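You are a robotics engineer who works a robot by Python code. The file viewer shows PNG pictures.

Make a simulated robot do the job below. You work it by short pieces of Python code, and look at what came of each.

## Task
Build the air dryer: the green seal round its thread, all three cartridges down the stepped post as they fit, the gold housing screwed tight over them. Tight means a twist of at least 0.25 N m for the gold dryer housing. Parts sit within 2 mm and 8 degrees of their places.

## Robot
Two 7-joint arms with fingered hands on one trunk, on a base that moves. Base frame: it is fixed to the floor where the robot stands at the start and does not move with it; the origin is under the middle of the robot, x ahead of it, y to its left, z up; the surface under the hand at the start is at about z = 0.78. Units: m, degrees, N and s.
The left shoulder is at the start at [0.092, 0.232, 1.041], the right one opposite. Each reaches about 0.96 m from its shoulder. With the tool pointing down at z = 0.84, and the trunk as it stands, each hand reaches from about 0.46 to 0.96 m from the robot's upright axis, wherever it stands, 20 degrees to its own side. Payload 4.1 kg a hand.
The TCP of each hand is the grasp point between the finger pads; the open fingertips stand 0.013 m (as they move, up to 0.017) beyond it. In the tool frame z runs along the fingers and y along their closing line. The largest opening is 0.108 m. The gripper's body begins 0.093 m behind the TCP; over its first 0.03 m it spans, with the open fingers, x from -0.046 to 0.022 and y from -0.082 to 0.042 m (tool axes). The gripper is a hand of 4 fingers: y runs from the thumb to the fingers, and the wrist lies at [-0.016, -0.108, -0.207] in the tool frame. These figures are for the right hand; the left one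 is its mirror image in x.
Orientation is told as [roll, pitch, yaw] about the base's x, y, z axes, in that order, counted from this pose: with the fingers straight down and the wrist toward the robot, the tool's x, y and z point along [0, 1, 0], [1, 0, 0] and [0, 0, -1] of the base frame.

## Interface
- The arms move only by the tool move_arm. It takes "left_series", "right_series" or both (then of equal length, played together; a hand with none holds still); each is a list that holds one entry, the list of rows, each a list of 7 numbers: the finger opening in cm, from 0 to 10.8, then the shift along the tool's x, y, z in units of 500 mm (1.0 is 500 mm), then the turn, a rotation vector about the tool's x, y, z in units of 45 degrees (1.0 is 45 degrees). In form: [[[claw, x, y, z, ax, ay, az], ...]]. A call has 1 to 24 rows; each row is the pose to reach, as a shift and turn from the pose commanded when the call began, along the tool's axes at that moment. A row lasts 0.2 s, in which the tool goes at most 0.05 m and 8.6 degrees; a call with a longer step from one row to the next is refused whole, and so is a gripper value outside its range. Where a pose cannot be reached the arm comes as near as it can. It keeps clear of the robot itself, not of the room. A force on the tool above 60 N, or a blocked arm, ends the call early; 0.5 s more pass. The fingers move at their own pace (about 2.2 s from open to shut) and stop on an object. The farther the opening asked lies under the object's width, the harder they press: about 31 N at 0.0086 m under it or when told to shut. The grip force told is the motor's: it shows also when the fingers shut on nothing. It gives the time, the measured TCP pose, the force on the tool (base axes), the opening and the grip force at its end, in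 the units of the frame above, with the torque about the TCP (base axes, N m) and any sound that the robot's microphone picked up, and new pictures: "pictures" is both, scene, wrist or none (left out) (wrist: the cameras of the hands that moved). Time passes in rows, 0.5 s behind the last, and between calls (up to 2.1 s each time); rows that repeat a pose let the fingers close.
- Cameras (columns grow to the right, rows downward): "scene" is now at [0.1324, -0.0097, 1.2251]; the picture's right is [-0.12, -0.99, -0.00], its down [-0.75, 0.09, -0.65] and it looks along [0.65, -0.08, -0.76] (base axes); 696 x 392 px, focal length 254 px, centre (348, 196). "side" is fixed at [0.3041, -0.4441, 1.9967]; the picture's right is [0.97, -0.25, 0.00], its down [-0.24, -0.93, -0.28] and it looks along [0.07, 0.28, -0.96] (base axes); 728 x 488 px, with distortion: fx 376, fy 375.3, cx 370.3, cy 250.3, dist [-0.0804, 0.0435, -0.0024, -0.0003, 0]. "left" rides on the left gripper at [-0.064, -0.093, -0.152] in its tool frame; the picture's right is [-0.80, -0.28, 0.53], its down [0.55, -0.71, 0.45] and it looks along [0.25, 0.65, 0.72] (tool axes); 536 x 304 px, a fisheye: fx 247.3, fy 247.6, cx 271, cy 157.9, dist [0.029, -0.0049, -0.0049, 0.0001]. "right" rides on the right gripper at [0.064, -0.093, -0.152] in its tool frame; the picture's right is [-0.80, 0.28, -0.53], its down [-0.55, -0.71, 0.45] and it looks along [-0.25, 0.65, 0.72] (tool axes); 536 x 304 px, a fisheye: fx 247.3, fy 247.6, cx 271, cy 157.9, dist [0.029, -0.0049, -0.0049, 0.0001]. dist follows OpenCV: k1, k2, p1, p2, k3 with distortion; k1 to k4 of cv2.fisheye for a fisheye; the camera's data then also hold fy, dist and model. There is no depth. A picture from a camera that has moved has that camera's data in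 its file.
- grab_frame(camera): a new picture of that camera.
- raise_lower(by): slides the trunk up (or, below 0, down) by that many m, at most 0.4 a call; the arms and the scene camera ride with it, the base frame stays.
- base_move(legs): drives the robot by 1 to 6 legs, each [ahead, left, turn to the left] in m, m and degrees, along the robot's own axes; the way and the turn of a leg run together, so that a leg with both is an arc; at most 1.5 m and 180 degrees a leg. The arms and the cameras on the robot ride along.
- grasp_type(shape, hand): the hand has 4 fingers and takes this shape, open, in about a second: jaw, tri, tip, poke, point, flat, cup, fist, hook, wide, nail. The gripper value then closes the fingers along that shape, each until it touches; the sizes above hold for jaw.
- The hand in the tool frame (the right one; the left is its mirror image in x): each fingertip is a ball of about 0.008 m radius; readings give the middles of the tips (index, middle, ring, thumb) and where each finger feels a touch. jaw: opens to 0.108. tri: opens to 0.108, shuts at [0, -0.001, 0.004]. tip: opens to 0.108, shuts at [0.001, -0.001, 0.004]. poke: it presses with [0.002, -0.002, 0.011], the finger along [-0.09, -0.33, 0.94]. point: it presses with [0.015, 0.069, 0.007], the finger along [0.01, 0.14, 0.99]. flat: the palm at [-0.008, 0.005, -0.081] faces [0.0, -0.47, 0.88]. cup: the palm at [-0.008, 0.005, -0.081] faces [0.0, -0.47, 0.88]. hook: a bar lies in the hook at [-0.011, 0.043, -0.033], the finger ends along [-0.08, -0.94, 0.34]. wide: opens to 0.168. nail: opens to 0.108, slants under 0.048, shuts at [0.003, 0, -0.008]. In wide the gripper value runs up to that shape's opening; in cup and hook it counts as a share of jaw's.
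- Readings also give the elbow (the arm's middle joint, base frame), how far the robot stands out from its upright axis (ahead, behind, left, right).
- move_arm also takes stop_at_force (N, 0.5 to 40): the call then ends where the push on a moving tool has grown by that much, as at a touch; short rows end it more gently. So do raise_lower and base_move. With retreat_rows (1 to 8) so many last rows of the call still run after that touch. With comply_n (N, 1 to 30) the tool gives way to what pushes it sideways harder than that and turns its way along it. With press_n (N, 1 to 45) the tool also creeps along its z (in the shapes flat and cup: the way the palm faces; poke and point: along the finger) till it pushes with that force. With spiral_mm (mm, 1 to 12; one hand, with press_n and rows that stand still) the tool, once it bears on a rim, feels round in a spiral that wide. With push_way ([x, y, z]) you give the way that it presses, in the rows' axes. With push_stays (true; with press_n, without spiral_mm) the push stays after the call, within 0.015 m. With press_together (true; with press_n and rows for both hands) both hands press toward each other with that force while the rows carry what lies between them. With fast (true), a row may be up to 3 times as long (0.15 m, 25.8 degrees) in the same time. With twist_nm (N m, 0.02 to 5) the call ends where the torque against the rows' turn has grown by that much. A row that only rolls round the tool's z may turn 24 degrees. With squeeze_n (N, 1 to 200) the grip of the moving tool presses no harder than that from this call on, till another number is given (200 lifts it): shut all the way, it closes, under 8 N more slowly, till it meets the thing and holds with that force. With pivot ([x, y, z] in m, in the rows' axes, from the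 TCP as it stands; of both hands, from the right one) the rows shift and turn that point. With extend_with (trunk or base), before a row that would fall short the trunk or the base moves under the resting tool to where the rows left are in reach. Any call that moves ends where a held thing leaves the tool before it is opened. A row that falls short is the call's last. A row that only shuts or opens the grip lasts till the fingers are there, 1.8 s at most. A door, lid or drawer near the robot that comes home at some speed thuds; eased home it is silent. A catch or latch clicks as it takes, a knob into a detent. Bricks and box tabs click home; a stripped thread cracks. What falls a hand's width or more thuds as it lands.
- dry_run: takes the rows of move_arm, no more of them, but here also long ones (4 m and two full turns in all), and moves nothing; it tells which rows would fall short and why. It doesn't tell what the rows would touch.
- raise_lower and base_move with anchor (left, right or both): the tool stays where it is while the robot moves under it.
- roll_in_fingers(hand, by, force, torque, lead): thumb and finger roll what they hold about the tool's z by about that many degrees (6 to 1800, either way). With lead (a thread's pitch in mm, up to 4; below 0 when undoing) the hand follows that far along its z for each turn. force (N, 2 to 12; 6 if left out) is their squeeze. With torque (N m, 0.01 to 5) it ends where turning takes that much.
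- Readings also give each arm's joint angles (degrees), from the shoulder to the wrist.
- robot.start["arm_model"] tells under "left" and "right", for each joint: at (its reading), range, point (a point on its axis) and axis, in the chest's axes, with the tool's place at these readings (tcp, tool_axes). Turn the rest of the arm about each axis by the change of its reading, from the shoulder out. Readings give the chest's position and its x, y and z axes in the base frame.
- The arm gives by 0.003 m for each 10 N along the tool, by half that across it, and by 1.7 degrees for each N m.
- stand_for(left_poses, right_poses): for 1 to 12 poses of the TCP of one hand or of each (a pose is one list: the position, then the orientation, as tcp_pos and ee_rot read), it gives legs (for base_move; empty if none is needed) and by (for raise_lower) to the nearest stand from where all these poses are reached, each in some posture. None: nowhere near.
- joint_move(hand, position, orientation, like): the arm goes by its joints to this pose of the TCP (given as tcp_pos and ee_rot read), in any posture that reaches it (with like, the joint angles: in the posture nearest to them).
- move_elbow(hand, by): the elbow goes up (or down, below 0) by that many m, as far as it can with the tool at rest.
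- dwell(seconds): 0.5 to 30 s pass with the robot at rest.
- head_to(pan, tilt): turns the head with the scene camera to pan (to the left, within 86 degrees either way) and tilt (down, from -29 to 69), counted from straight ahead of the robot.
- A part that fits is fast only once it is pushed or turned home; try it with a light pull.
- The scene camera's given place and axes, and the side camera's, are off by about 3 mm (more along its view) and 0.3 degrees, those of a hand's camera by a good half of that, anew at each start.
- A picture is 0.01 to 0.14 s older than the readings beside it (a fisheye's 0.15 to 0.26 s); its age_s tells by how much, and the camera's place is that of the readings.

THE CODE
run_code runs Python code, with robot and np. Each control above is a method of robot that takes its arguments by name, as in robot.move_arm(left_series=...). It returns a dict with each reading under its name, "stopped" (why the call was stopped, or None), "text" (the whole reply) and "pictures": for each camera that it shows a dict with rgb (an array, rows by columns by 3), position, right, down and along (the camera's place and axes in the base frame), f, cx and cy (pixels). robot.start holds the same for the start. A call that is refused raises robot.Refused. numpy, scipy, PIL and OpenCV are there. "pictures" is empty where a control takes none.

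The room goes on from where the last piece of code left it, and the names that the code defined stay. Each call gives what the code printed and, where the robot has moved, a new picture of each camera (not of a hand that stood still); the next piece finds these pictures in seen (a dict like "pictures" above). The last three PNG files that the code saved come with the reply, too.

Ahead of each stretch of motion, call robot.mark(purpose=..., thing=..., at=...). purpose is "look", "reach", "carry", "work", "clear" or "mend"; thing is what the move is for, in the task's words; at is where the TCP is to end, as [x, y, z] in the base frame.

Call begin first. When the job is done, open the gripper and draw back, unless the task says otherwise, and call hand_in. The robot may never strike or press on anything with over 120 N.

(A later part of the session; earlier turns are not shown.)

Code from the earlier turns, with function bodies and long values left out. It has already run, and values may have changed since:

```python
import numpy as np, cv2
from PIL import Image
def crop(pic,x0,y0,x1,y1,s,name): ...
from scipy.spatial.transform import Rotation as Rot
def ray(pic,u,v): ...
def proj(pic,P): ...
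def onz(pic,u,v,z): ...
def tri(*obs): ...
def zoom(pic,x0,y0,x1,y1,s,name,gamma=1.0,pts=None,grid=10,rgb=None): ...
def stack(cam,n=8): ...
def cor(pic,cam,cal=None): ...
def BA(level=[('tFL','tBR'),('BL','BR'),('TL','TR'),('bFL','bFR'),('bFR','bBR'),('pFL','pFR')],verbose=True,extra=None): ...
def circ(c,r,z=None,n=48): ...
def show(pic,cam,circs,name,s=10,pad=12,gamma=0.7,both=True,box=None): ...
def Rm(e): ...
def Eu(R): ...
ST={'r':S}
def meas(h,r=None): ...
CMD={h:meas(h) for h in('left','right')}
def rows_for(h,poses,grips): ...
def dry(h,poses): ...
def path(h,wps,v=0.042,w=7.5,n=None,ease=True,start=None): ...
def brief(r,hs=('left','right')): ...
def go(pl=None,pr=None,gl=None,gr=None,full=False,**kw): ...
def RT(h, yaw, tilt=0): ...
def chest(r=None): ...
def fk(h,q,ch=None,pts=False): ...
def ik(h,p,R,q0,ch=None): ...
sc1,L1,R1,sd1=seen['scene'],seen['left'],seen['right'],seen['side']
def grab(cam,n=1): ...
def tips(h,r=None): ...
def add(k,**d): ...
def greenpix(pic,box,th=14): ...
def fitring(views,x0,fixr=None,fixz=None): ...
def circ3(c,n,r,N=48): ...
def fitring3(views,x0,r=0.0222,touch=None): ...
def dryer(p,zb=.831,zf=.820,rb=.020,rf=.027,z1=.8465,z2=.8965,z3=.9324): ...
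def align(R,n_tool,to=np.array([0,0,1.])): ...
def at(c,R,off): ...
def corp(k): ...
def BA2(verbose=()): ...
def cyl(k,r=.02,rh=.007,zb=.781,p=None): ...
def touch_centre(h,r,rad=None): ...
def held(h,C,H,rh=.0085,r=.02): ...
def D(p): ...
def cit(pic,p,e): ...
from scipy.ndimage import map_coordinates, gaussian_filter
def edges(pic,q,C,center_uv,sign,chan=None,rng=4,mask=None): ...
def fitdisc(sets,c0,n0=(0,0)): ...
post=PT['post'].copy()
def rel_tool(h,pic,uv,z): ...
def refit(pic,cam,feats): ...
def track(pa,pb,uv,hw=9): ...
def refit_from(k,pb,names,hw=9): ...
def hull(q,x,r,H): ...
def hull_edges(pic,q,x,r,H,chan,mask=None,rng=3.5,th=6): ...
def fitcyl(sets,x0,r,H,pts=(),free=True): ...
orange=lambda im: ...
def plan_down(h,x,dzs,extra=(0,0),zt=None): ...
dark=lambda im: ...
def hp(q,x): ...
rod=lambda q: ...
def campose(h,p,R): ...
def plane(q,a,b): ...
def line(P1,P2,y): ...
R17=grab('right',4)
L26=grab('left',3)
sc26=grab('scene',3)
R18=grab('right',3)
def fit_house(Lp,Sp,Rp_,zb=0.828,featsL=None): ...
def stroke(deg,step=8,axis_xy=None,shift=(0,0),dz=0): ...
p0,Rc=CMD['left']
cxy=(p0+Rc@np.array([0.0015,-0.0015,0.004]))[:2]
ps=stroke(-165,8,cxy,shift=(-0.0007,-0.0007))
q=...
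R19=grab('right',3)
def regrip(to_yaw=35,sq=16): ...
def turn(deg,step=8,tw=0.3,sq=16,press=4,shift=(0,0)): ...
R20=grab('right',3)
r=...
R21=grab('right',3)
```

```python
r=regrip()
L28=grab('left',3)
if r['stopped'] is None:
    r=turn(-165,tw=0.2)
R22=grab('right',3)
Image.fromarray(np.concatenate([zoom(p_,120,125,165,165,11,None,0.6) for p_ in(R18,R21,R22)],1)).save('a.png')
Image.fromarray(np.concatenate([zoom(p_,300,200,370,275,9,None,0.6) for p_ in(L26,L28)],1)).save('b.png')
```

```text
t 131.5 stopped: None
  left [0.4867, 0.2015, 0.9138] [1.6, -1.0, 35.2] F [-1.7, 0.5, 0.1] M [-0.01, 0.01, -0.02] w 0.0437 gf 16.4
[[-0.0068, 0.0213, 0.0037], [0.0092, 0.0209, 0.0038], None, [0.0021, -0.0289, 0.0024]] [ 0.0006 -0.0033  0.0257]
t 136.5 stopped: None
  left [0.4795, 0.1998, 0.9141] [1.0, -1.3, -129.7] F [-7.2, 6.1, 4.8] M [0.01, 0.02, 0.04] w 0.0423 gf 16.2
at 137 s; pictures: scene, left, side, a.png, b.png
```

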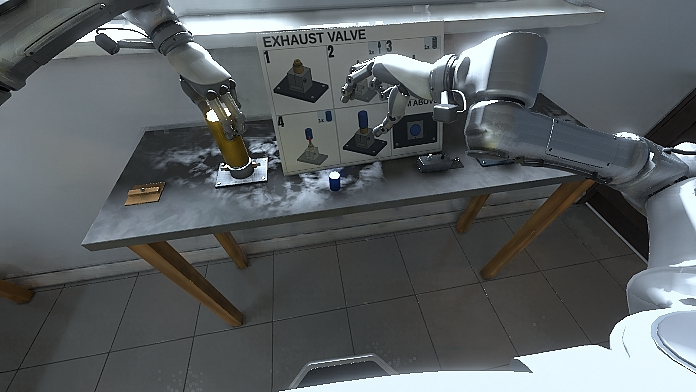

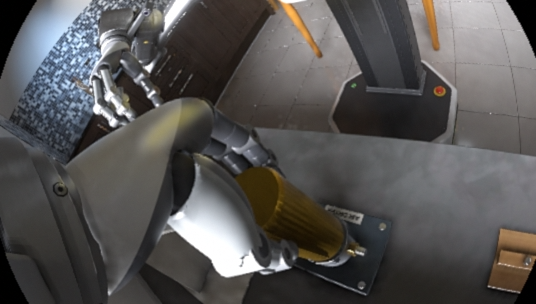

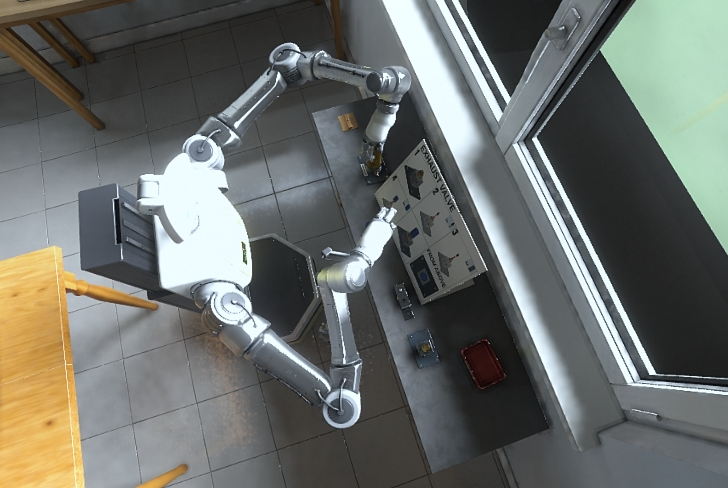

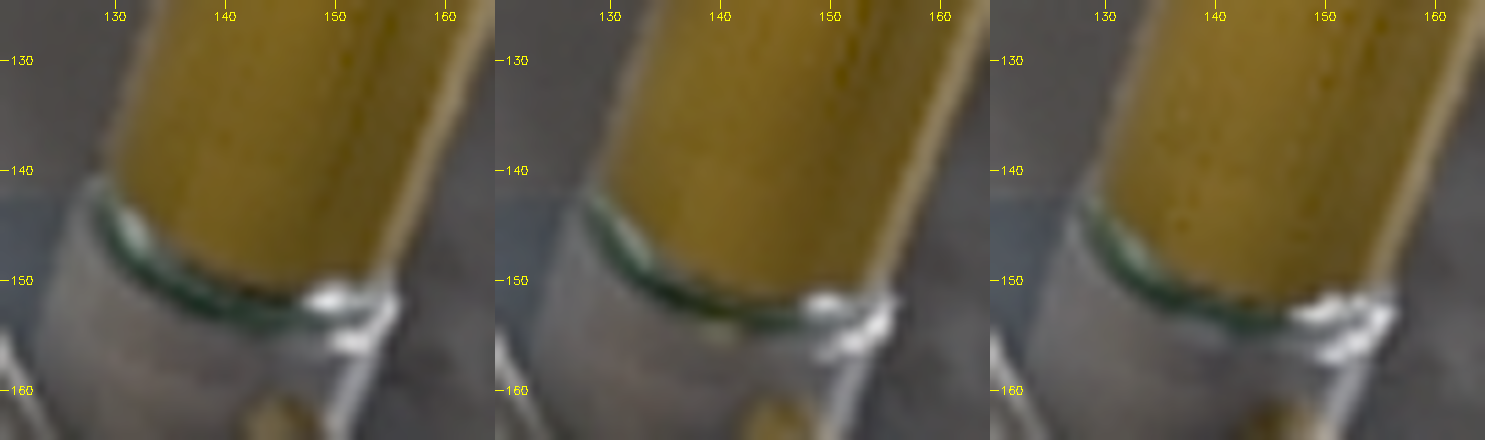

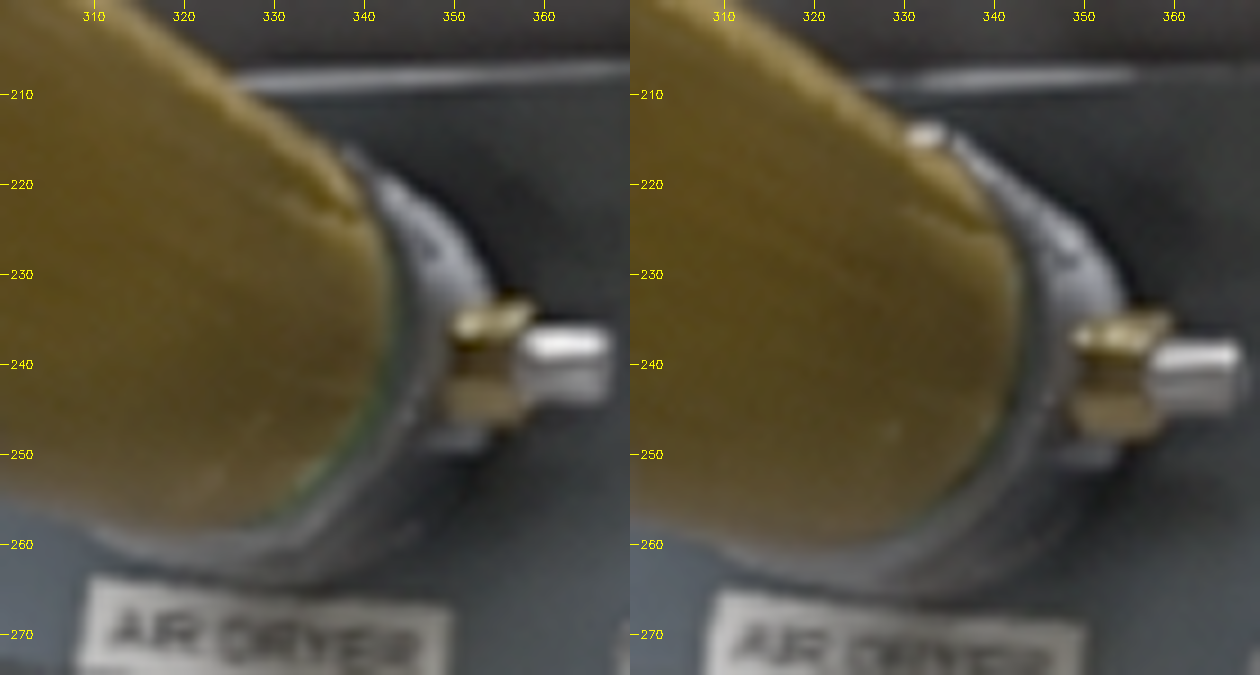

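```python
def fixcmd():
    p,R=meas('left'); F=np.array(ST['r']['left_force']); CMD['left']=(p-F*np.array([0.00015,0.00015,0.0003]),R)
def regrip(to=(0.4843,0.2000,0.9145),to_yaw=35,sq=16):
    fixcmd(); p0,Rc=CMD['left']; Rt=Rm([0.5,-1.3,to_yaw]); deg=to_yaw-Eu(Rc)[2]
    n=int(np.ceil(abs(deg)/8.3))+1; k=np.arange(n)+.5; v=np.minimum(1,np.minimum(k,n-k)); u=np.cumsum(v)/v.sum()
    e0=Eu(Rc); e1=np.array([0.5,-1.3,to_yaw])
    ps=[(p0+(np.array(to)-p0)*s,Rm(e0+(e1-e0)*s)) for s in u]
    robot.mark(purpose='reach',thing='gold housing',at=list(map(float,to)))
    g=[6.6]+[7.2]*(n-3)+[6.9,6.6,6.2]+[2.5]
    r=go(pl=[(p0,Rc)]+ps+[ps[-1]],gl=g,squeeze_n=sq)
    print(r.get('left_touch'),touch_centre('left',r)); return r
def turn(deg,step=8,tw=0.3,sq=16,press=4,drift=(-0.0006,0.0005)):
    p0,Rc=CMD['left']; tc=touch_centre('left',ST['r']); cxy=(p0+Rc@np.array([tc[0],tc[1],0.004]))[:2]
    ps=stroke(deg,step,cxy); n=len(ps)
    ps=[(p+np.array([*drift,0])*(i+1)/n*abs(deg)/165,R) for i,(p,R) in enumerate(ps)]
    robot.mark(purpose='work',thing='gold housing',at=list(map(float,ps[-1][0])))
    return go(pl=ps,press_n=press,twist_nm=tw,squeeze_n=sq)
r=regrip()
if r['stopped'] is None:
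    r=turn(-165,tw=0.2)
R23=grab('right',3)
Image.fromarray(np.concatenate([zoom(p_,120,125,165,165,11,None,0.6) for p_ in(R18,R22,R23)],1)).save('a.png')
```

```text
t 145.0 stopped: None
  left [0.4855, 0.1979, 0.9138] [0.8, -1.2, 35.0] F [0.5, -0.5, 0.0] M [0.01, -0.02, -0.04] w 0.0434 gf 16.0
[[-0.0085, 0.0234, 0.0045], [0.0098, 0.024, 0.004], None, [0.0043, -0.0253, 0.0036]] [ 0.0014 -0.      0.0254]
t 149.9 stopped: None
  left [0.4806, 0.2042, 0.9121] [0.5, -1.5, -130.1] F [-6.8, 3.4, 4.8] M [0.0, 0.0, 0.01] w 0.043 gf 15.6
at 150 s; pictures: scene, left, side, a.png
```

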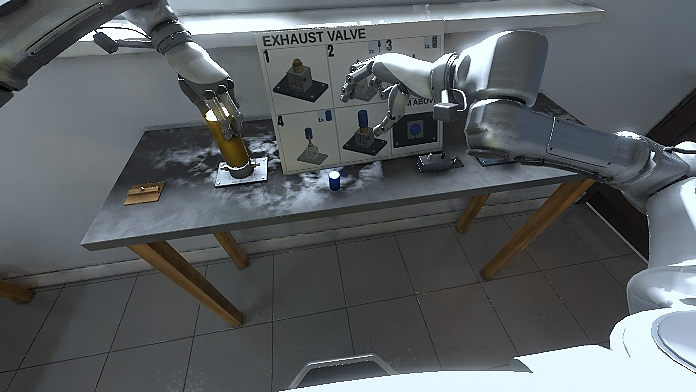

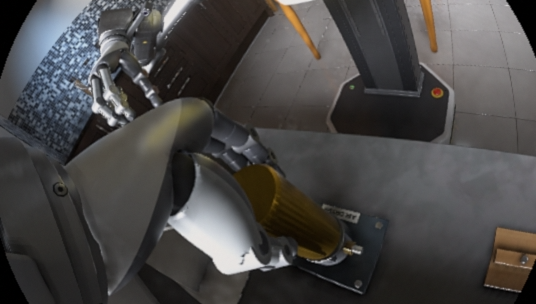

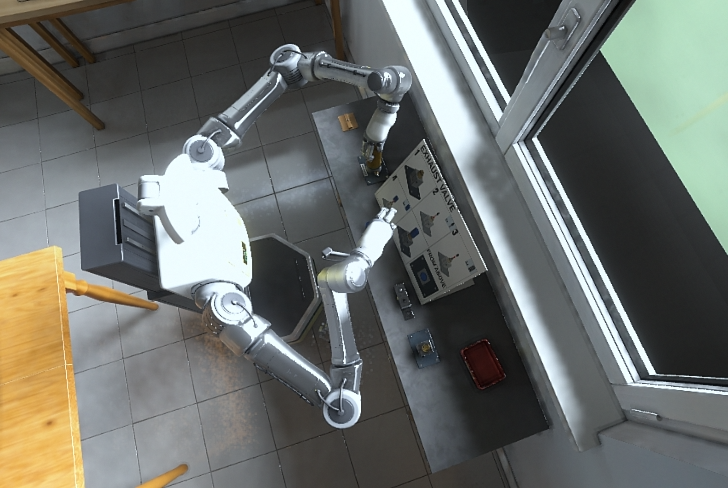

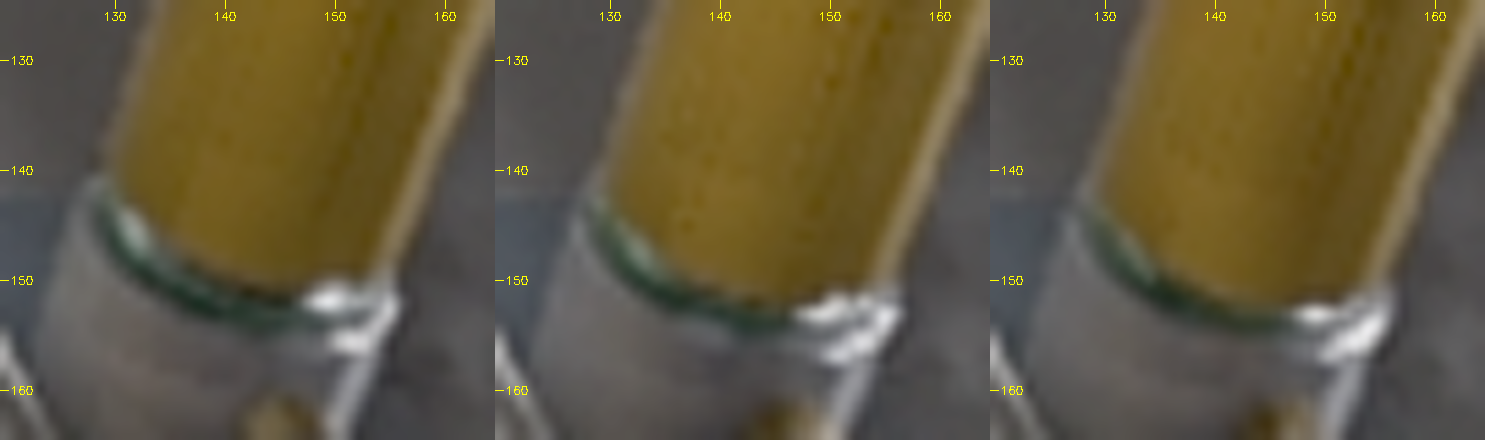

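```python
def lower_edge(Rp_):
    sh=np.mean([track(R17,Rp_,uv,7)[0]-np.array(uv) for uv in((113.4,144.6),(132.9,180),(119,161))],0)
    q=refit(R17,'right',[('s1',(113.4,144.6)),('s2',(132.9,180)),('s4',(163.9,176))])
    im=Rp_['rgb'].astype(float); g=im[...,0]-im[...,2]*0.0-im[...,1]*0.6-im[...,2]*0.4
    a0=np.arctan2(*(q['position']-post)[[1,0]]); zs=np.arange(.812,.842,.0002); prof=0
    for a in a0+np.radians(np.arange(-40,21,5)):
        P=np.stack([np.full_like(zs,post[0]+.0255*np.cos(a)),np.full_like(zs,post[1]+.0255*np.sin(a)),zs],1)
        uv=proj(q,P)+sh; prof=prof+map_coordinates(g,[uv[:,1],uv[:,0]],order=3)
    lo,hi=prof.min(),prof[-30:].mean(); i=prof.argmin(); j=i+np.argmax(prof[i:]>(lo+hi)/2)
    return round(float(np.interp((lo+hi)/2,prof[j-1:j+1],zs[j-1:j+1])),4),round(float(zs[i]),4),sh
for n,p_ in(('0',R18),('165',R19),('165',R20),('330',R21),('495',R22),('660',R23)): print(n,lower_edge(p_))
```

```text
0 (0.8275, 0.822, array([-0.0833, -0.1667]))
165 (0.8269, 0.8218, array([0., 0.]))
165 (0.8268, 0.8218, array([0., 0.]))
330 (0.8265, 0.8216, array([0.    , 0.0833]))
495 (0.8255, 0.8202, array([0.4167, 0.1667]))
660 (0.8251, 0.8204, array([0.1667, 0.1667]))
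at 150 s; pictures: none, as the robot has not moved
```

```python
total=660
for k in range(2):
    r=regrip(to=(0.4840,0.2008,0.9135),to_yaw=min(42,Eu(meas('left')[1])[2]+173))
    if r['stopped']: break
    y0=r['left_ee_rot'][2]
    r=turn(-173,tw=0.2,drift=(-0.001,0.0007))
    total+=y0-r['left_ee_rot'][2]
    Rk=grab('right',3); print('total',total,lower_edge(Rk))
    if r['stopped'] or r['left_moment'][2]>0.12: break
Image.fromarray(np.concatenate([zoom(p_,120,125,165,165,11,None,0.6) for p_ in(R18,R23,Rk)],1)).save('a.png')
```

```text
t 158.1 stopped: None
  left [0.484, 0.1971, 0.913] [0.7, -1.5, 41.6] F [-0.3, -0.3, -0.1] M [0.02, -0.02, -0.04] w 0.0442 gf 16.0
[[-0.0069, 0.0233, 0.0038], [0.0088, 0.0252, 0.0037], None, [0.0018, -0.0263, 0.0028]] [ 0.0039 -0.0004  0.026 ]
t 163.2 stopped: None
  left [0.4788, 0.204, 0.9128] [0.5, -1.0, -130.8] F [2.0, -2.7, 4.0] M [-0.06, 0.02, 0.02] w 0.0435 gf 15.5
total 832.4 (0.8246, 0.8198, array([-0.0833, -0.0833]))
t 171.7 stopped: None
  left [0.4825, 0.2004, 0.9109] [0.8, -1.4, 41.5] F [-0.8, -2.1, 1.3] M [-0.01, -0.04, 0.01] w 0.0425 gf 16.9
[[-0.008, 0.0238, 0.0044], [0.0087, 0.0253, 0.0042], None, [0.0033, -0.0254, 0.003]] [0.0025 0.0003 0.0257]
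t 176.8 stopped: None
  left [0.4802, 0.2034, 0.9099] [0.5, -1.3, -131.2] F [5.9, -5.8, 3.6] M [-0.05, -0.01, 0.03] w 0.0441 gf 15.8
total 1005.0999999999999 (0.8241, 0.8194, array([-0.25  , -0.3333]))
at 177 s; pictures: scene, side, a.png
```

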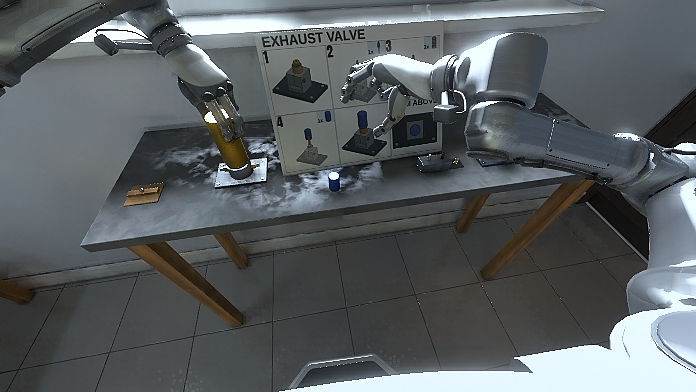

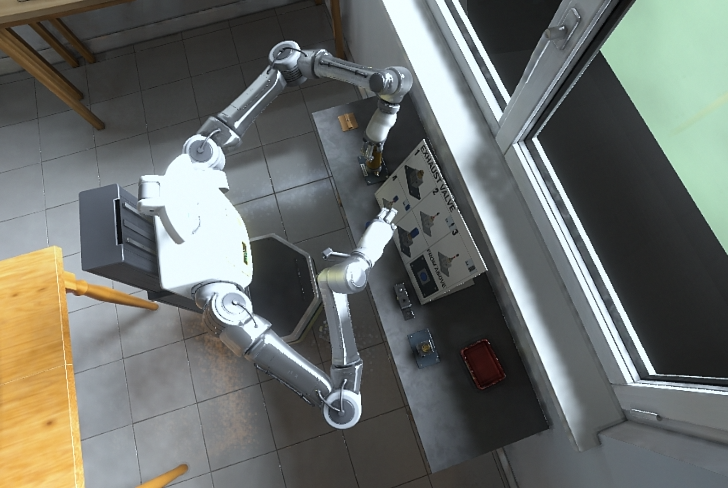

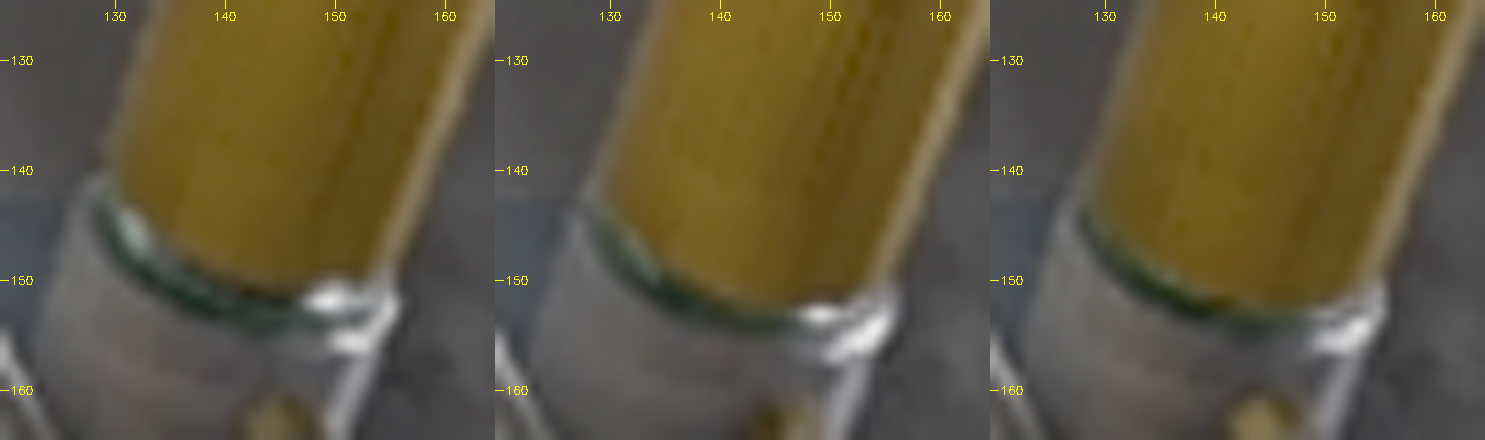

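```python
for k in range(2):
    r=regrip(to=(0.4840,0.2012,0.913),to_yaw=min(42,Eu(meas('left')[1])[2]+173))
    if r['stopped']: break
    y0=r['left_ee_rot'][2]
    r=turn(-173,tw=0.2,drift=(-0.0005,0.0003))
    total+=y0-r['left_ee_rot'][2]
    Rk=grab('right',3); print('total',total,lower_edge(Rk))
    if r['stopped'] or r['left_moment'][2]>0.12: break
Image.fromarray(np.concatenate([zoom(p_,120,125,165,165,11,None,0.6) for p_ in(R18,R23,Rk)],1)).save('a.png')
```

```text
t 185.5 stopped: None
  left [0.4844, 0.2042, 0.9123] [0.8, -1.2, 41.7] F [1.0, 3.0, 0.7] M [0.02, 0.01, -0.05] w 0.0428 gf 16.7
[[-0.0086, 0.0213, 0.0036], [0.0074, 0.0205, 0.0039], None, [0.0019, -0.0287, 0.0021]] [-0.0018 -0.0034  0.0256]
t 190.6 stopped: None
  left [0.4799, 0.1979, 0.9113] [0.3, -1.5, -131.2] F [-4.0, 7.2, 4.7] M [0.02, -0.03, 0.06] w 0.0411 gf 16.0
total 1178.0 (0.823, 0.818, array([0.5   , 0.1667]))
t 199.0 stopped: None
  left [0.4839, 0.2001, 0.9125] [0.4, -1.3, 42.0] F [-0.6, -0.7, 0.1] M [-0.02, 0.01, -0.02] w 0.0438 gf 16.4
[[-0.0063, 0.0237, 0.0038], [0.0066, 0.023, 0.0037], None, [0.0032, -0.0259, 0.0028]] [-0.0012 -0.001   0.0253]
t 204.1 stopped: None
  left [0.4811, 0.2005, 0.9112] [0.5, -1.2, -131.3] F [-10.5, 9.0, 4.4] M [0.03, 0.06, 0.04] w 0.0418 gf 16.6
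total 1351.3 (0.8224, 0.817, array([0.4167, 0.25  ]))
at 204 s; pictures: scene, left, side, a.png
```

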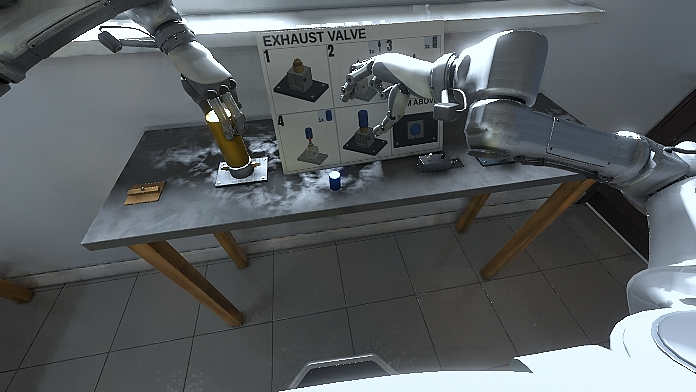

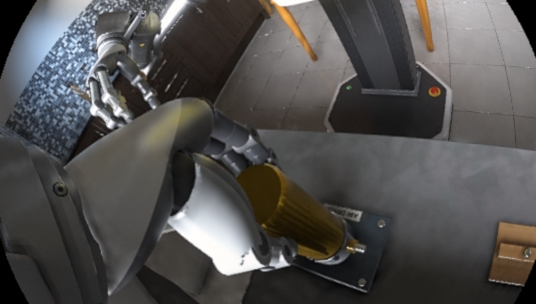

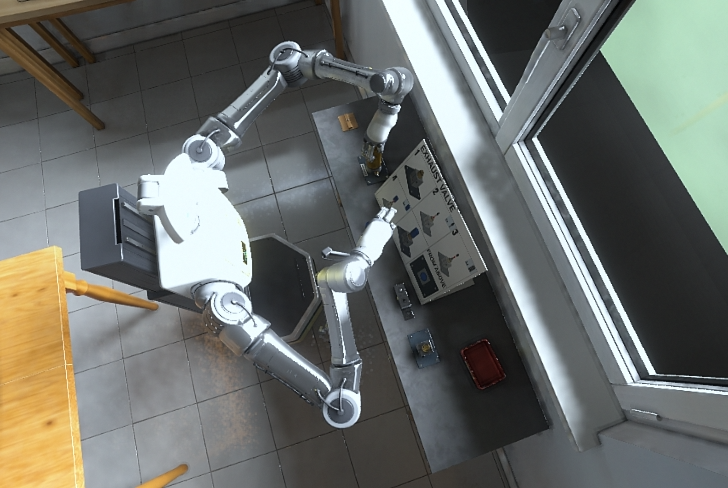

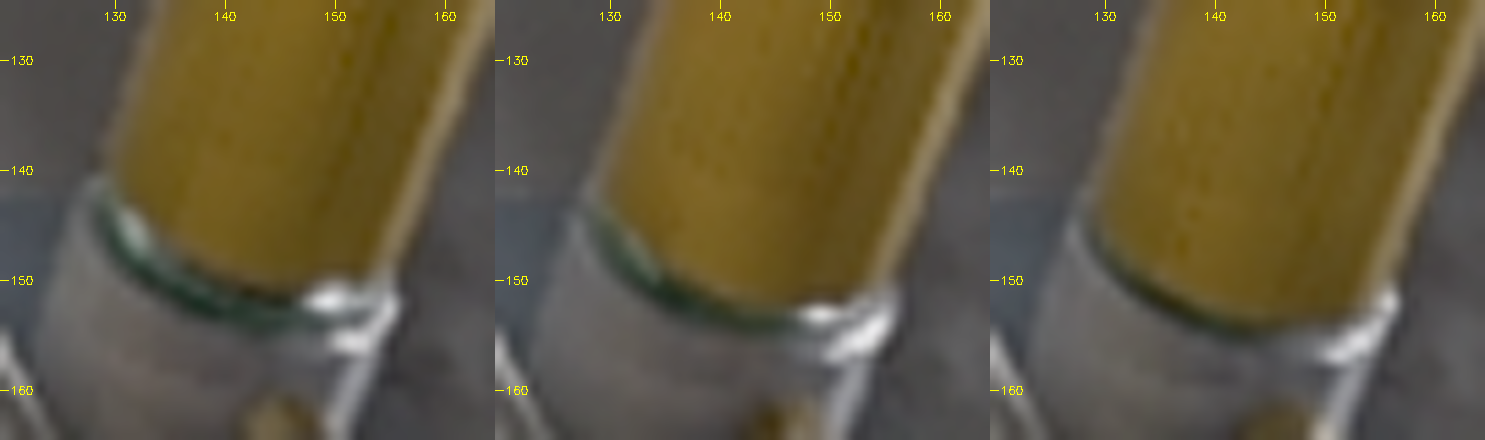

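```python
def turn(deg,step=8,tw=0.3,sq=16,press=4,drift=(-0.0005,0.0003)):
    p0,Rc=CMD['left']; tc=touch_centre('left',ST['r']); cxy=(p0+Rc@np.array([0.0017+0.15*(tc[0]-0.001),tc[1],0.004]))[:2]
    ps=stroke(deg,step,cxy); n=len(ps)
    ps=[(p+np.array([*drift,0])*(i+1)/n*abs(deg)/165,R) for i,(p,R) in enumerate(ps)]
    robot.mark(purpose='work',thing='gold housing',at=list(map(float,ps[-1][0])))
    return go(pl=ps,press_n=press,twist_nm=tw,squeeze_n=sq)
for k in range(2):
    r=regrip(to=(0.4840,0.2005,0.912),to_yaw=min(42,Eu(meas('left')[1])[2]+173))
    if r['stopped']: break
    y0=r['left_ee_rot'][2]
    r=turn(-173,tw=0.2)
    total+=y0-r['left_ee_rot'][2]
    Rk=grab('right',3); print('total',total,lower_edge(Rk))
    if r['stopped'] or r['left_moment'][2]>0.12: break
Image.fromarray(np.concatenate([zoom(p_,120,125,165,165,11,None,0.6) for p_ in(R18,R23,Rk)],1)).save('a.png')
```

```text
t 212.6 stopped: None
  left [0.4862, 0.1992, 0.9108] [0.3, -1.4, 41.6] F [-2.4, -0.6, 0.0] M [-0.01, -0.02, 0.01] w 0.0443 gf 16.2
[[-0.0085, 0.0223, 0.0037], [0.0092, 0.0238, 0.0043], None, [0.0029, -0.0268, 0.0035]] [ 0.0024 -0.001   0.0258]
time: 217.4
left_tcp_pos: [0.4794, 0.2027, 0.9112]
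left_ee_rot: [0.8, -1.4, -109.5]
left_force: [-3.2, 1.5, 2.0]
left_moment: [-0.02, 0.01, 0.01]
left_width: 0.0432
left_finger_force: 15.9
left_shape: tri
left_fingertips: [[-0.011, 0.0266, 0.0045], [0.0095, 0.0296, 0.0037], [0.0264, -0.0038, -0.0702], [0.0034, -0.0314, 0.0031]]
left_touch: [[-0.0081, 0.0237, 0.0045], [0.0085, 0.0247, 0.0037], -, [0.0039, -0.026, 0.0033]]
left_joint angles: [80.5, 65.3, -59.0, 96.3, 130.5, -81.0, -59.7]
left_elbow: [0.2447, 0.4982, 1.0799]
right_tcp_pos: [0.4278, -0.0826, 0.9594]
right_ee_rot: [7.5, -29.7, 37.9]
right_force: [0.6, 0.4, -0.3]
right_moment: [0.03, -0.01, -0.01]
right_width: 0.0698
right_finger_force: 0.2
right_shape: tri
right_fingertips: [[0.0105, 0.0422, 0.0035], [-0.0102, 0.0426, 0.004], [-0.0271, -0.0081, -0.0597], [-0.0048, -0.043, 0.0037]]
right_joint angles: [50.3, 62.9, -38.1, 143.4, 43.6, -56.3, 56.9]
right_elbow: [0.1983, -0.5365, 0.945]
left joints allow a turn about the tool's z of: [130.0, -210.0]
trunk travel left (down, up): [-0.52, 0.42]
robot x, y, heading: [-0.119, 0.002, 0.2]
stands out: [0.707, 0.289, 0.572, 0.61]
chest position: [-0.1173, -0.0003, 1.0125]
chest axes: [[1.0, 0.0014, -0.0035], [-0.0014, 1.0, -0.0001], [0.0035, 0.0001, 1.0]]
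head pan, tilt: [-6.6, 49.1]
stopped in row 21 (left hand): the torque grew by the amount asked; the commanded pose is now the measured one
total 1502.3999999999999 (0.8222, 0.817, array([0., 0.]))
at 217 s; pictures: scene, left, side, a.png
```

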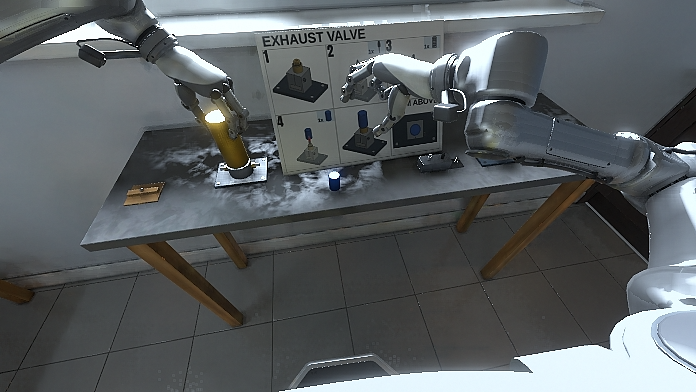

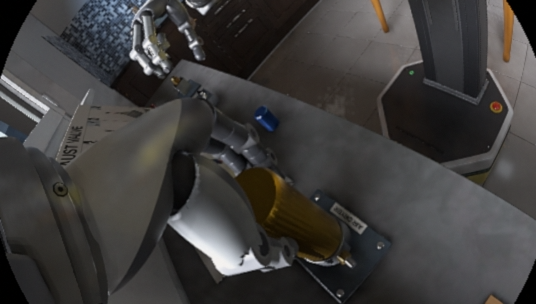

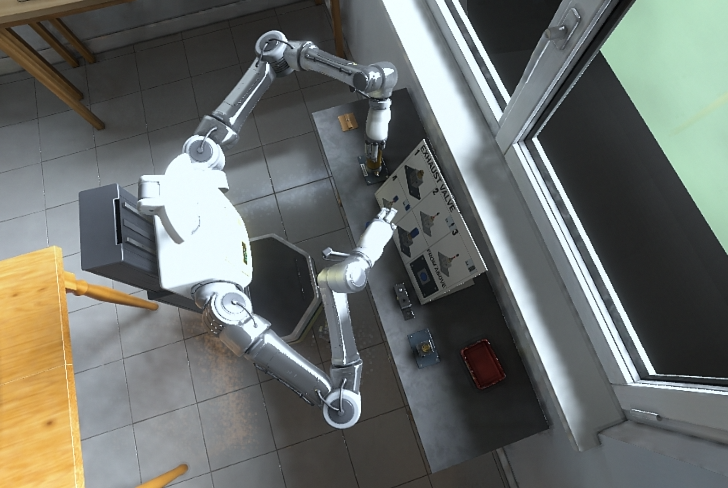

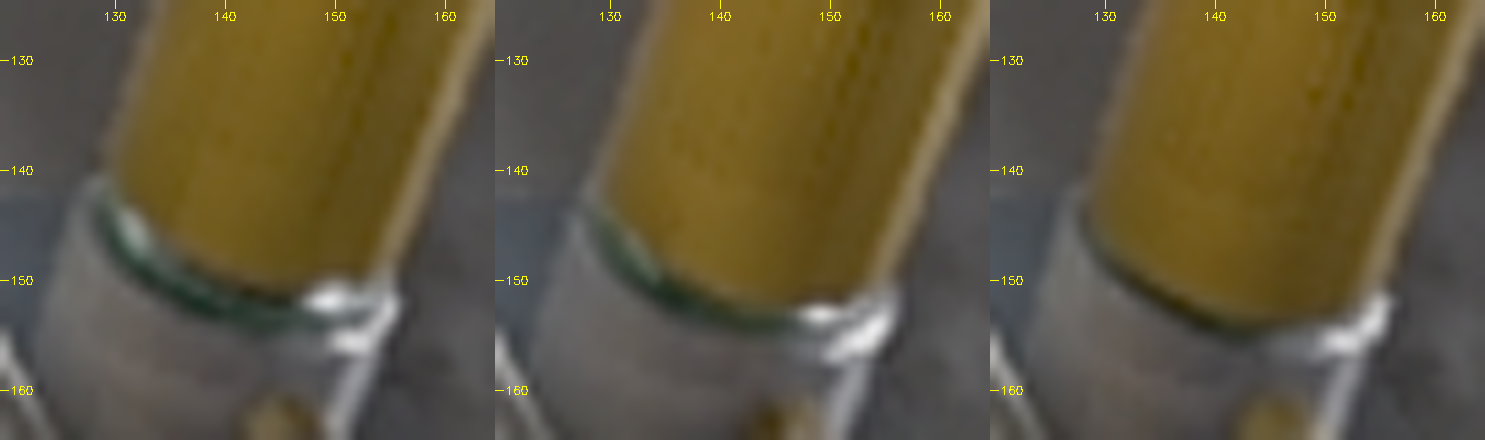

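```python
y0=r['left_ee_rot'][2]
r=turn(-28,step=1.3,tw=0.38,sq=26,press=3,drift=(0,0))
print('turned',y0-r['left_ee_rot'][2],r.get('left_touch'))
```

```text
time: 219.8
left_tcp_pos: [0.4774, 0.2045, 0.9114]
left_ee_rot: [0.7, -1.5, -114.8]
left_force: [-2.8, -0.3, -0.4]
left_moment: [-0.03, 0.0, 0.25]
left_width: 0.0394
left_finger_force: 26.0
left_shape: tri
left_fingertips: [[-0.011, 0.0266, 0.0045], [0.0102, 0.0296, 0.0036], [0.0264, -0.0038, -0.0702], [0.0034, -0.0309, 0.0035]]
left_touch: [[-0.0072, 0.0233, 0.0045], [0.0096, 0.0242, 0.0034], -, [0.002, -0.0256, 0.0025]]
left_joint angles: [80.4, 63.6, -58.1, 93.9, 131.4, -85.3, -64.0]
left_elbow: [0.2502, 0.4916, 1.0811]
right_tcp_pos: [0.4277, -0.0826, 0.9594]
right_ee_rot: [7.5, -29.7, 37.9]
right_force: [-0.4, -0.3, 0.1]
right_moment: [0.03, 0.04, 0.01]
right_width: 0.0698
right_finger_force: 0.1
right_shape: tri
right_fingertips: [[0.0105, 0.0422, 0.0035], [-0.0102, 0.0426, 0.004], [-0.0271, -0.0081, -0.0597], [-0.0048, -0.043, 0.0037]]
right_joint angles: [50.3, 62.9, -38.1, 143.4, 43.6, -56.3, 56.9]
right_elbow: [0.1983, -0.5365, 0.945]
left joints allow a turn about the tool's z of: [120.0, -260.0]
trunk travel left (down, up): [-0.52, 0.42]
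robot x, y, heading: [-0.1191, 0.002, 0.2]
stands out: [0.718, 0.289, 0.565, 0.61]
chest position: [-0.1173, -0.0005, 1.0125]
chest axes: [[1.0, 0.0016, -0.0036], [-0.0016, 1.0, 0.0001], [0.0036, -0.0001, 1.0]]
head pan, tilt: [-6.6, 49.1]
stopped in row 6 (left hand): the torque grew by the amount asked; the commanded pose is now the measured one
turned 5.299999999999997 [[-0.0072, 0.0233, 0.0045], [0.0096, 0.0242, 0.0034], None, [0.002, -0.0256, 0.0025]]
at 220 s; pictures: scene, left, side
```

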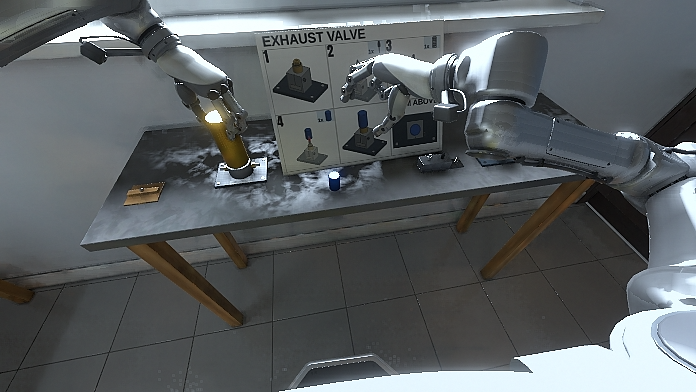

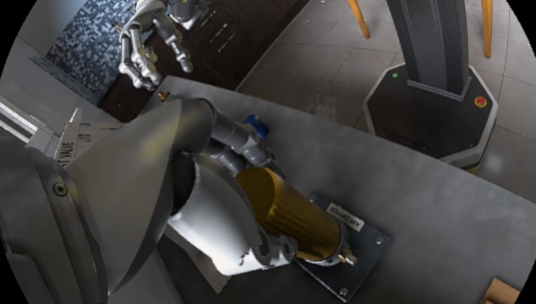

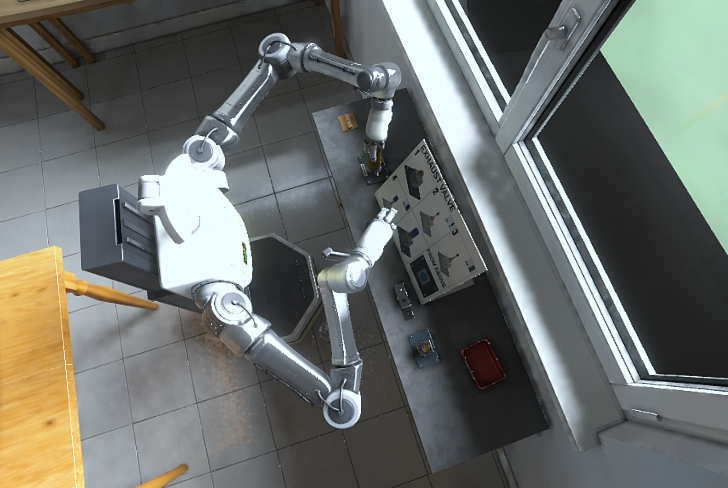

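```python
p0,Rc=CMD['left']=meas('left')
end=(np.array([0.40,0.35,1.02]),Rm([0,-5,-50]))
ps=[(p0,Rc),(p0+[0,0,0.003],Rc)]+path('left',[(p0+[0,0,0.045],Rc),(p0+[-0.012,0.03,0.08],Rm([0,-2,-102])),end],start=(p0+[0,0,0.003],Rc),v=0.035)
print(len(ps),dry('left',ps))
robot.mark(purpose='clear',thing='gold housing',at=[0.40,0.35,1.02])
r=go(pl=ps,gl=[6.6,7.2,7.6,8,8.4,8.8,9.2,9.6,10],squeeze_n=200)
Lf=grab('left',3); Rf=grab('right',3); Sf=grab('scene',3); Df=grab('side',1)
print(lower_edge(Rf))
x,_=fit_house(None,Sf,Rf,zb=0.822)
zoom(Rf,95,65,205,195,7,'a.png',0.6)
Image.fromarray(np.concatenate([zoom(sd1,300,70,560,440,2,None,0.8,grid=0),zoom(Df,300,70,560,440,2,None,0.8,grid=0)],1)).save('b.png')
show(Lf,'left',[circ(post,.03,.79),circ(post,.026,.94)],'c.png',s=6,pad=25,gamma=.6,both=False)
```

```text
14 every row is in reach
left fingertips at the last pose, as now bent (base frame): [[0.412, 0.321, 1.018], [0.429, 0.331, 1.019], [0.416, 0.373, 1.09], [0.385, 0.374, 1.014]]
t 224.6 stopped: None
  left [0.402, 0.3487, 1.0206] [0.3, -4.9, -50.5] F [-0.5, -0.8, -0.3] M [0.0, 0.0, 0.0] w 0.1012 gf 0.0
(0.8222, 0.8172, array([0.0833, 0.0833]))
   s1 [-1.  -0.5] 0.91   s2 [-1.  -0.5] 0.95   pFL [-1.   -0.75] 0.88   pFR [-1.  -0.5] 0.95
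bottom [0.4826 0.1992 0.8242] off [-1.9123 -2.0371] tilt [-0.8624  0.0228] 0.12627665253957318
at 225 s; pictures: scene, left, side, a.png, b.png, c.png
```

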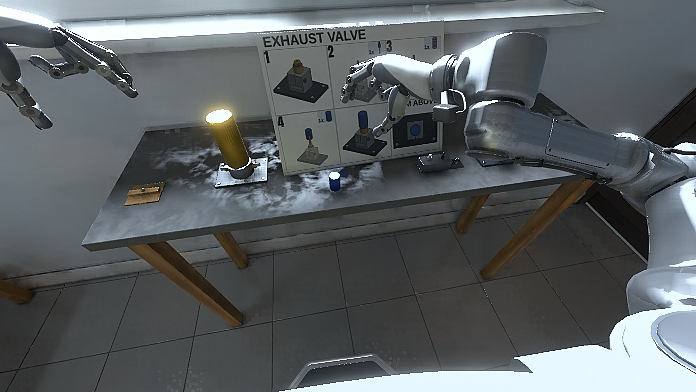

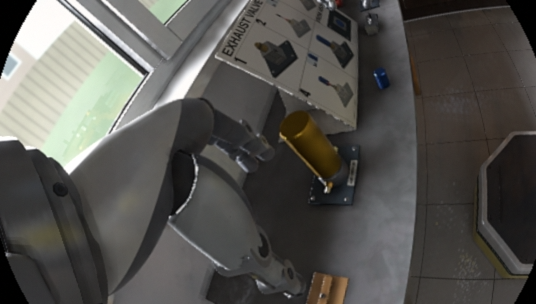

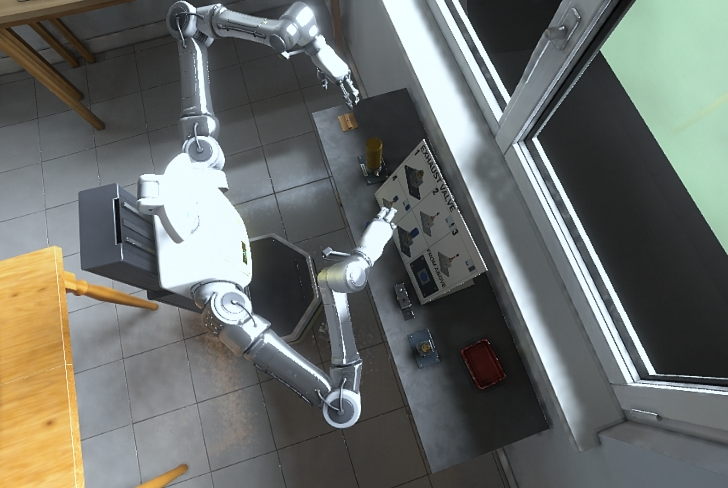

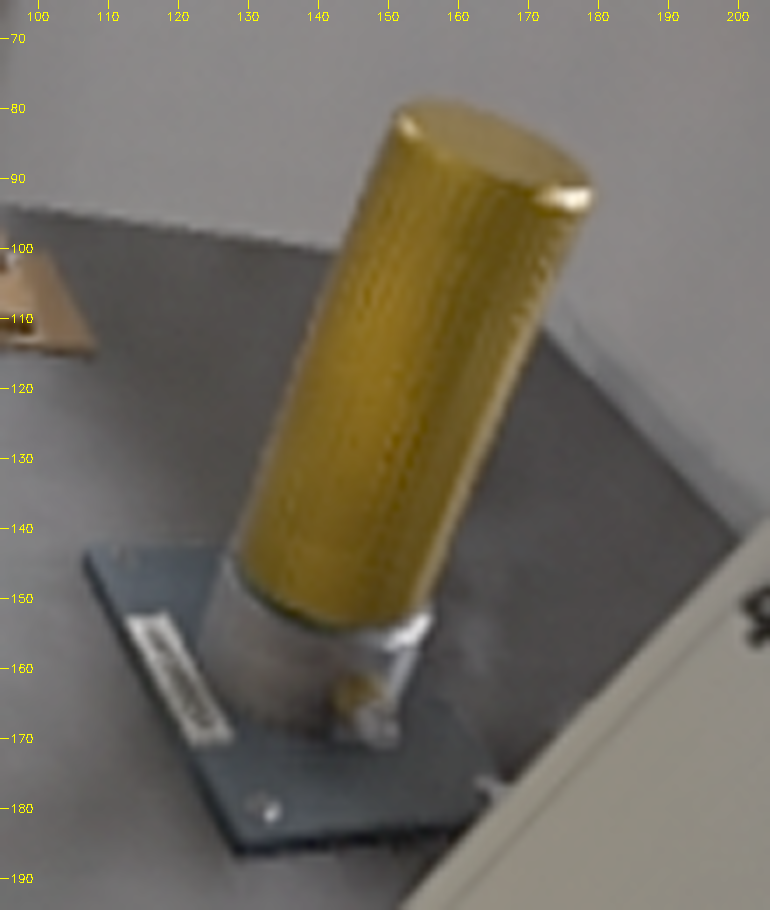

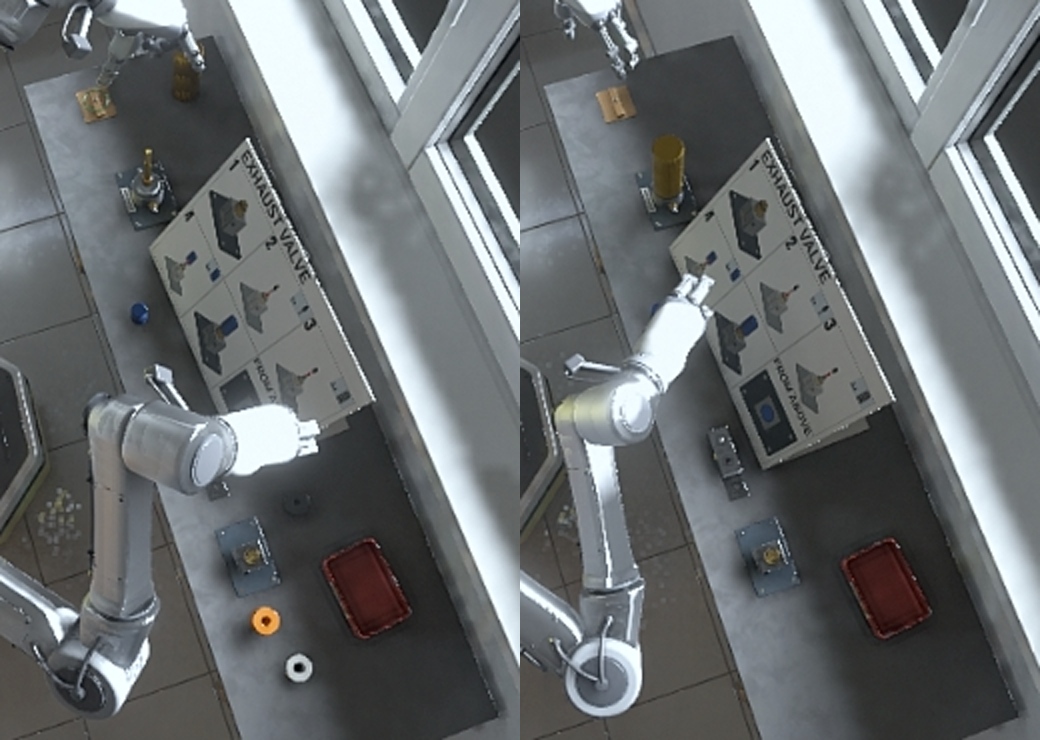

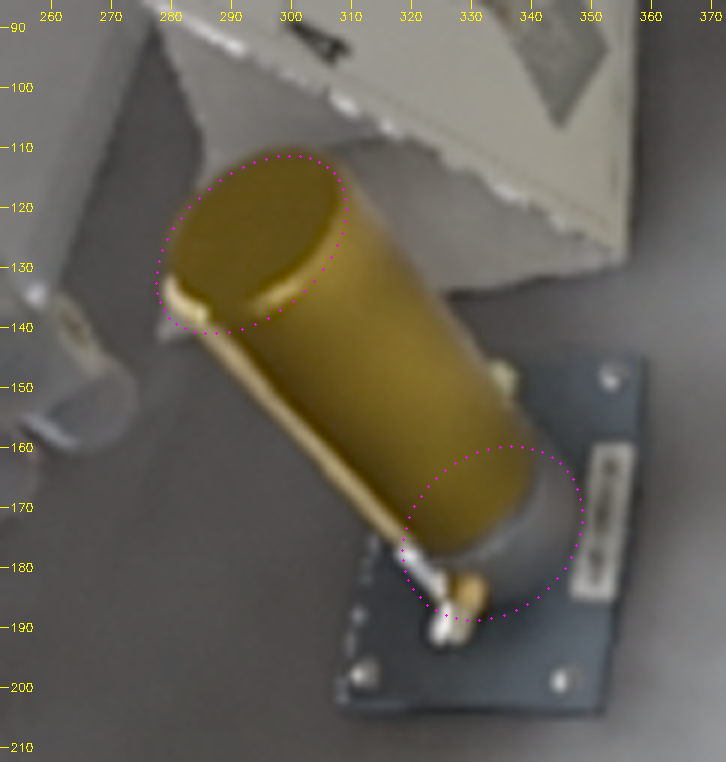

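Request:
hand_in()

```text
Handed in.
```

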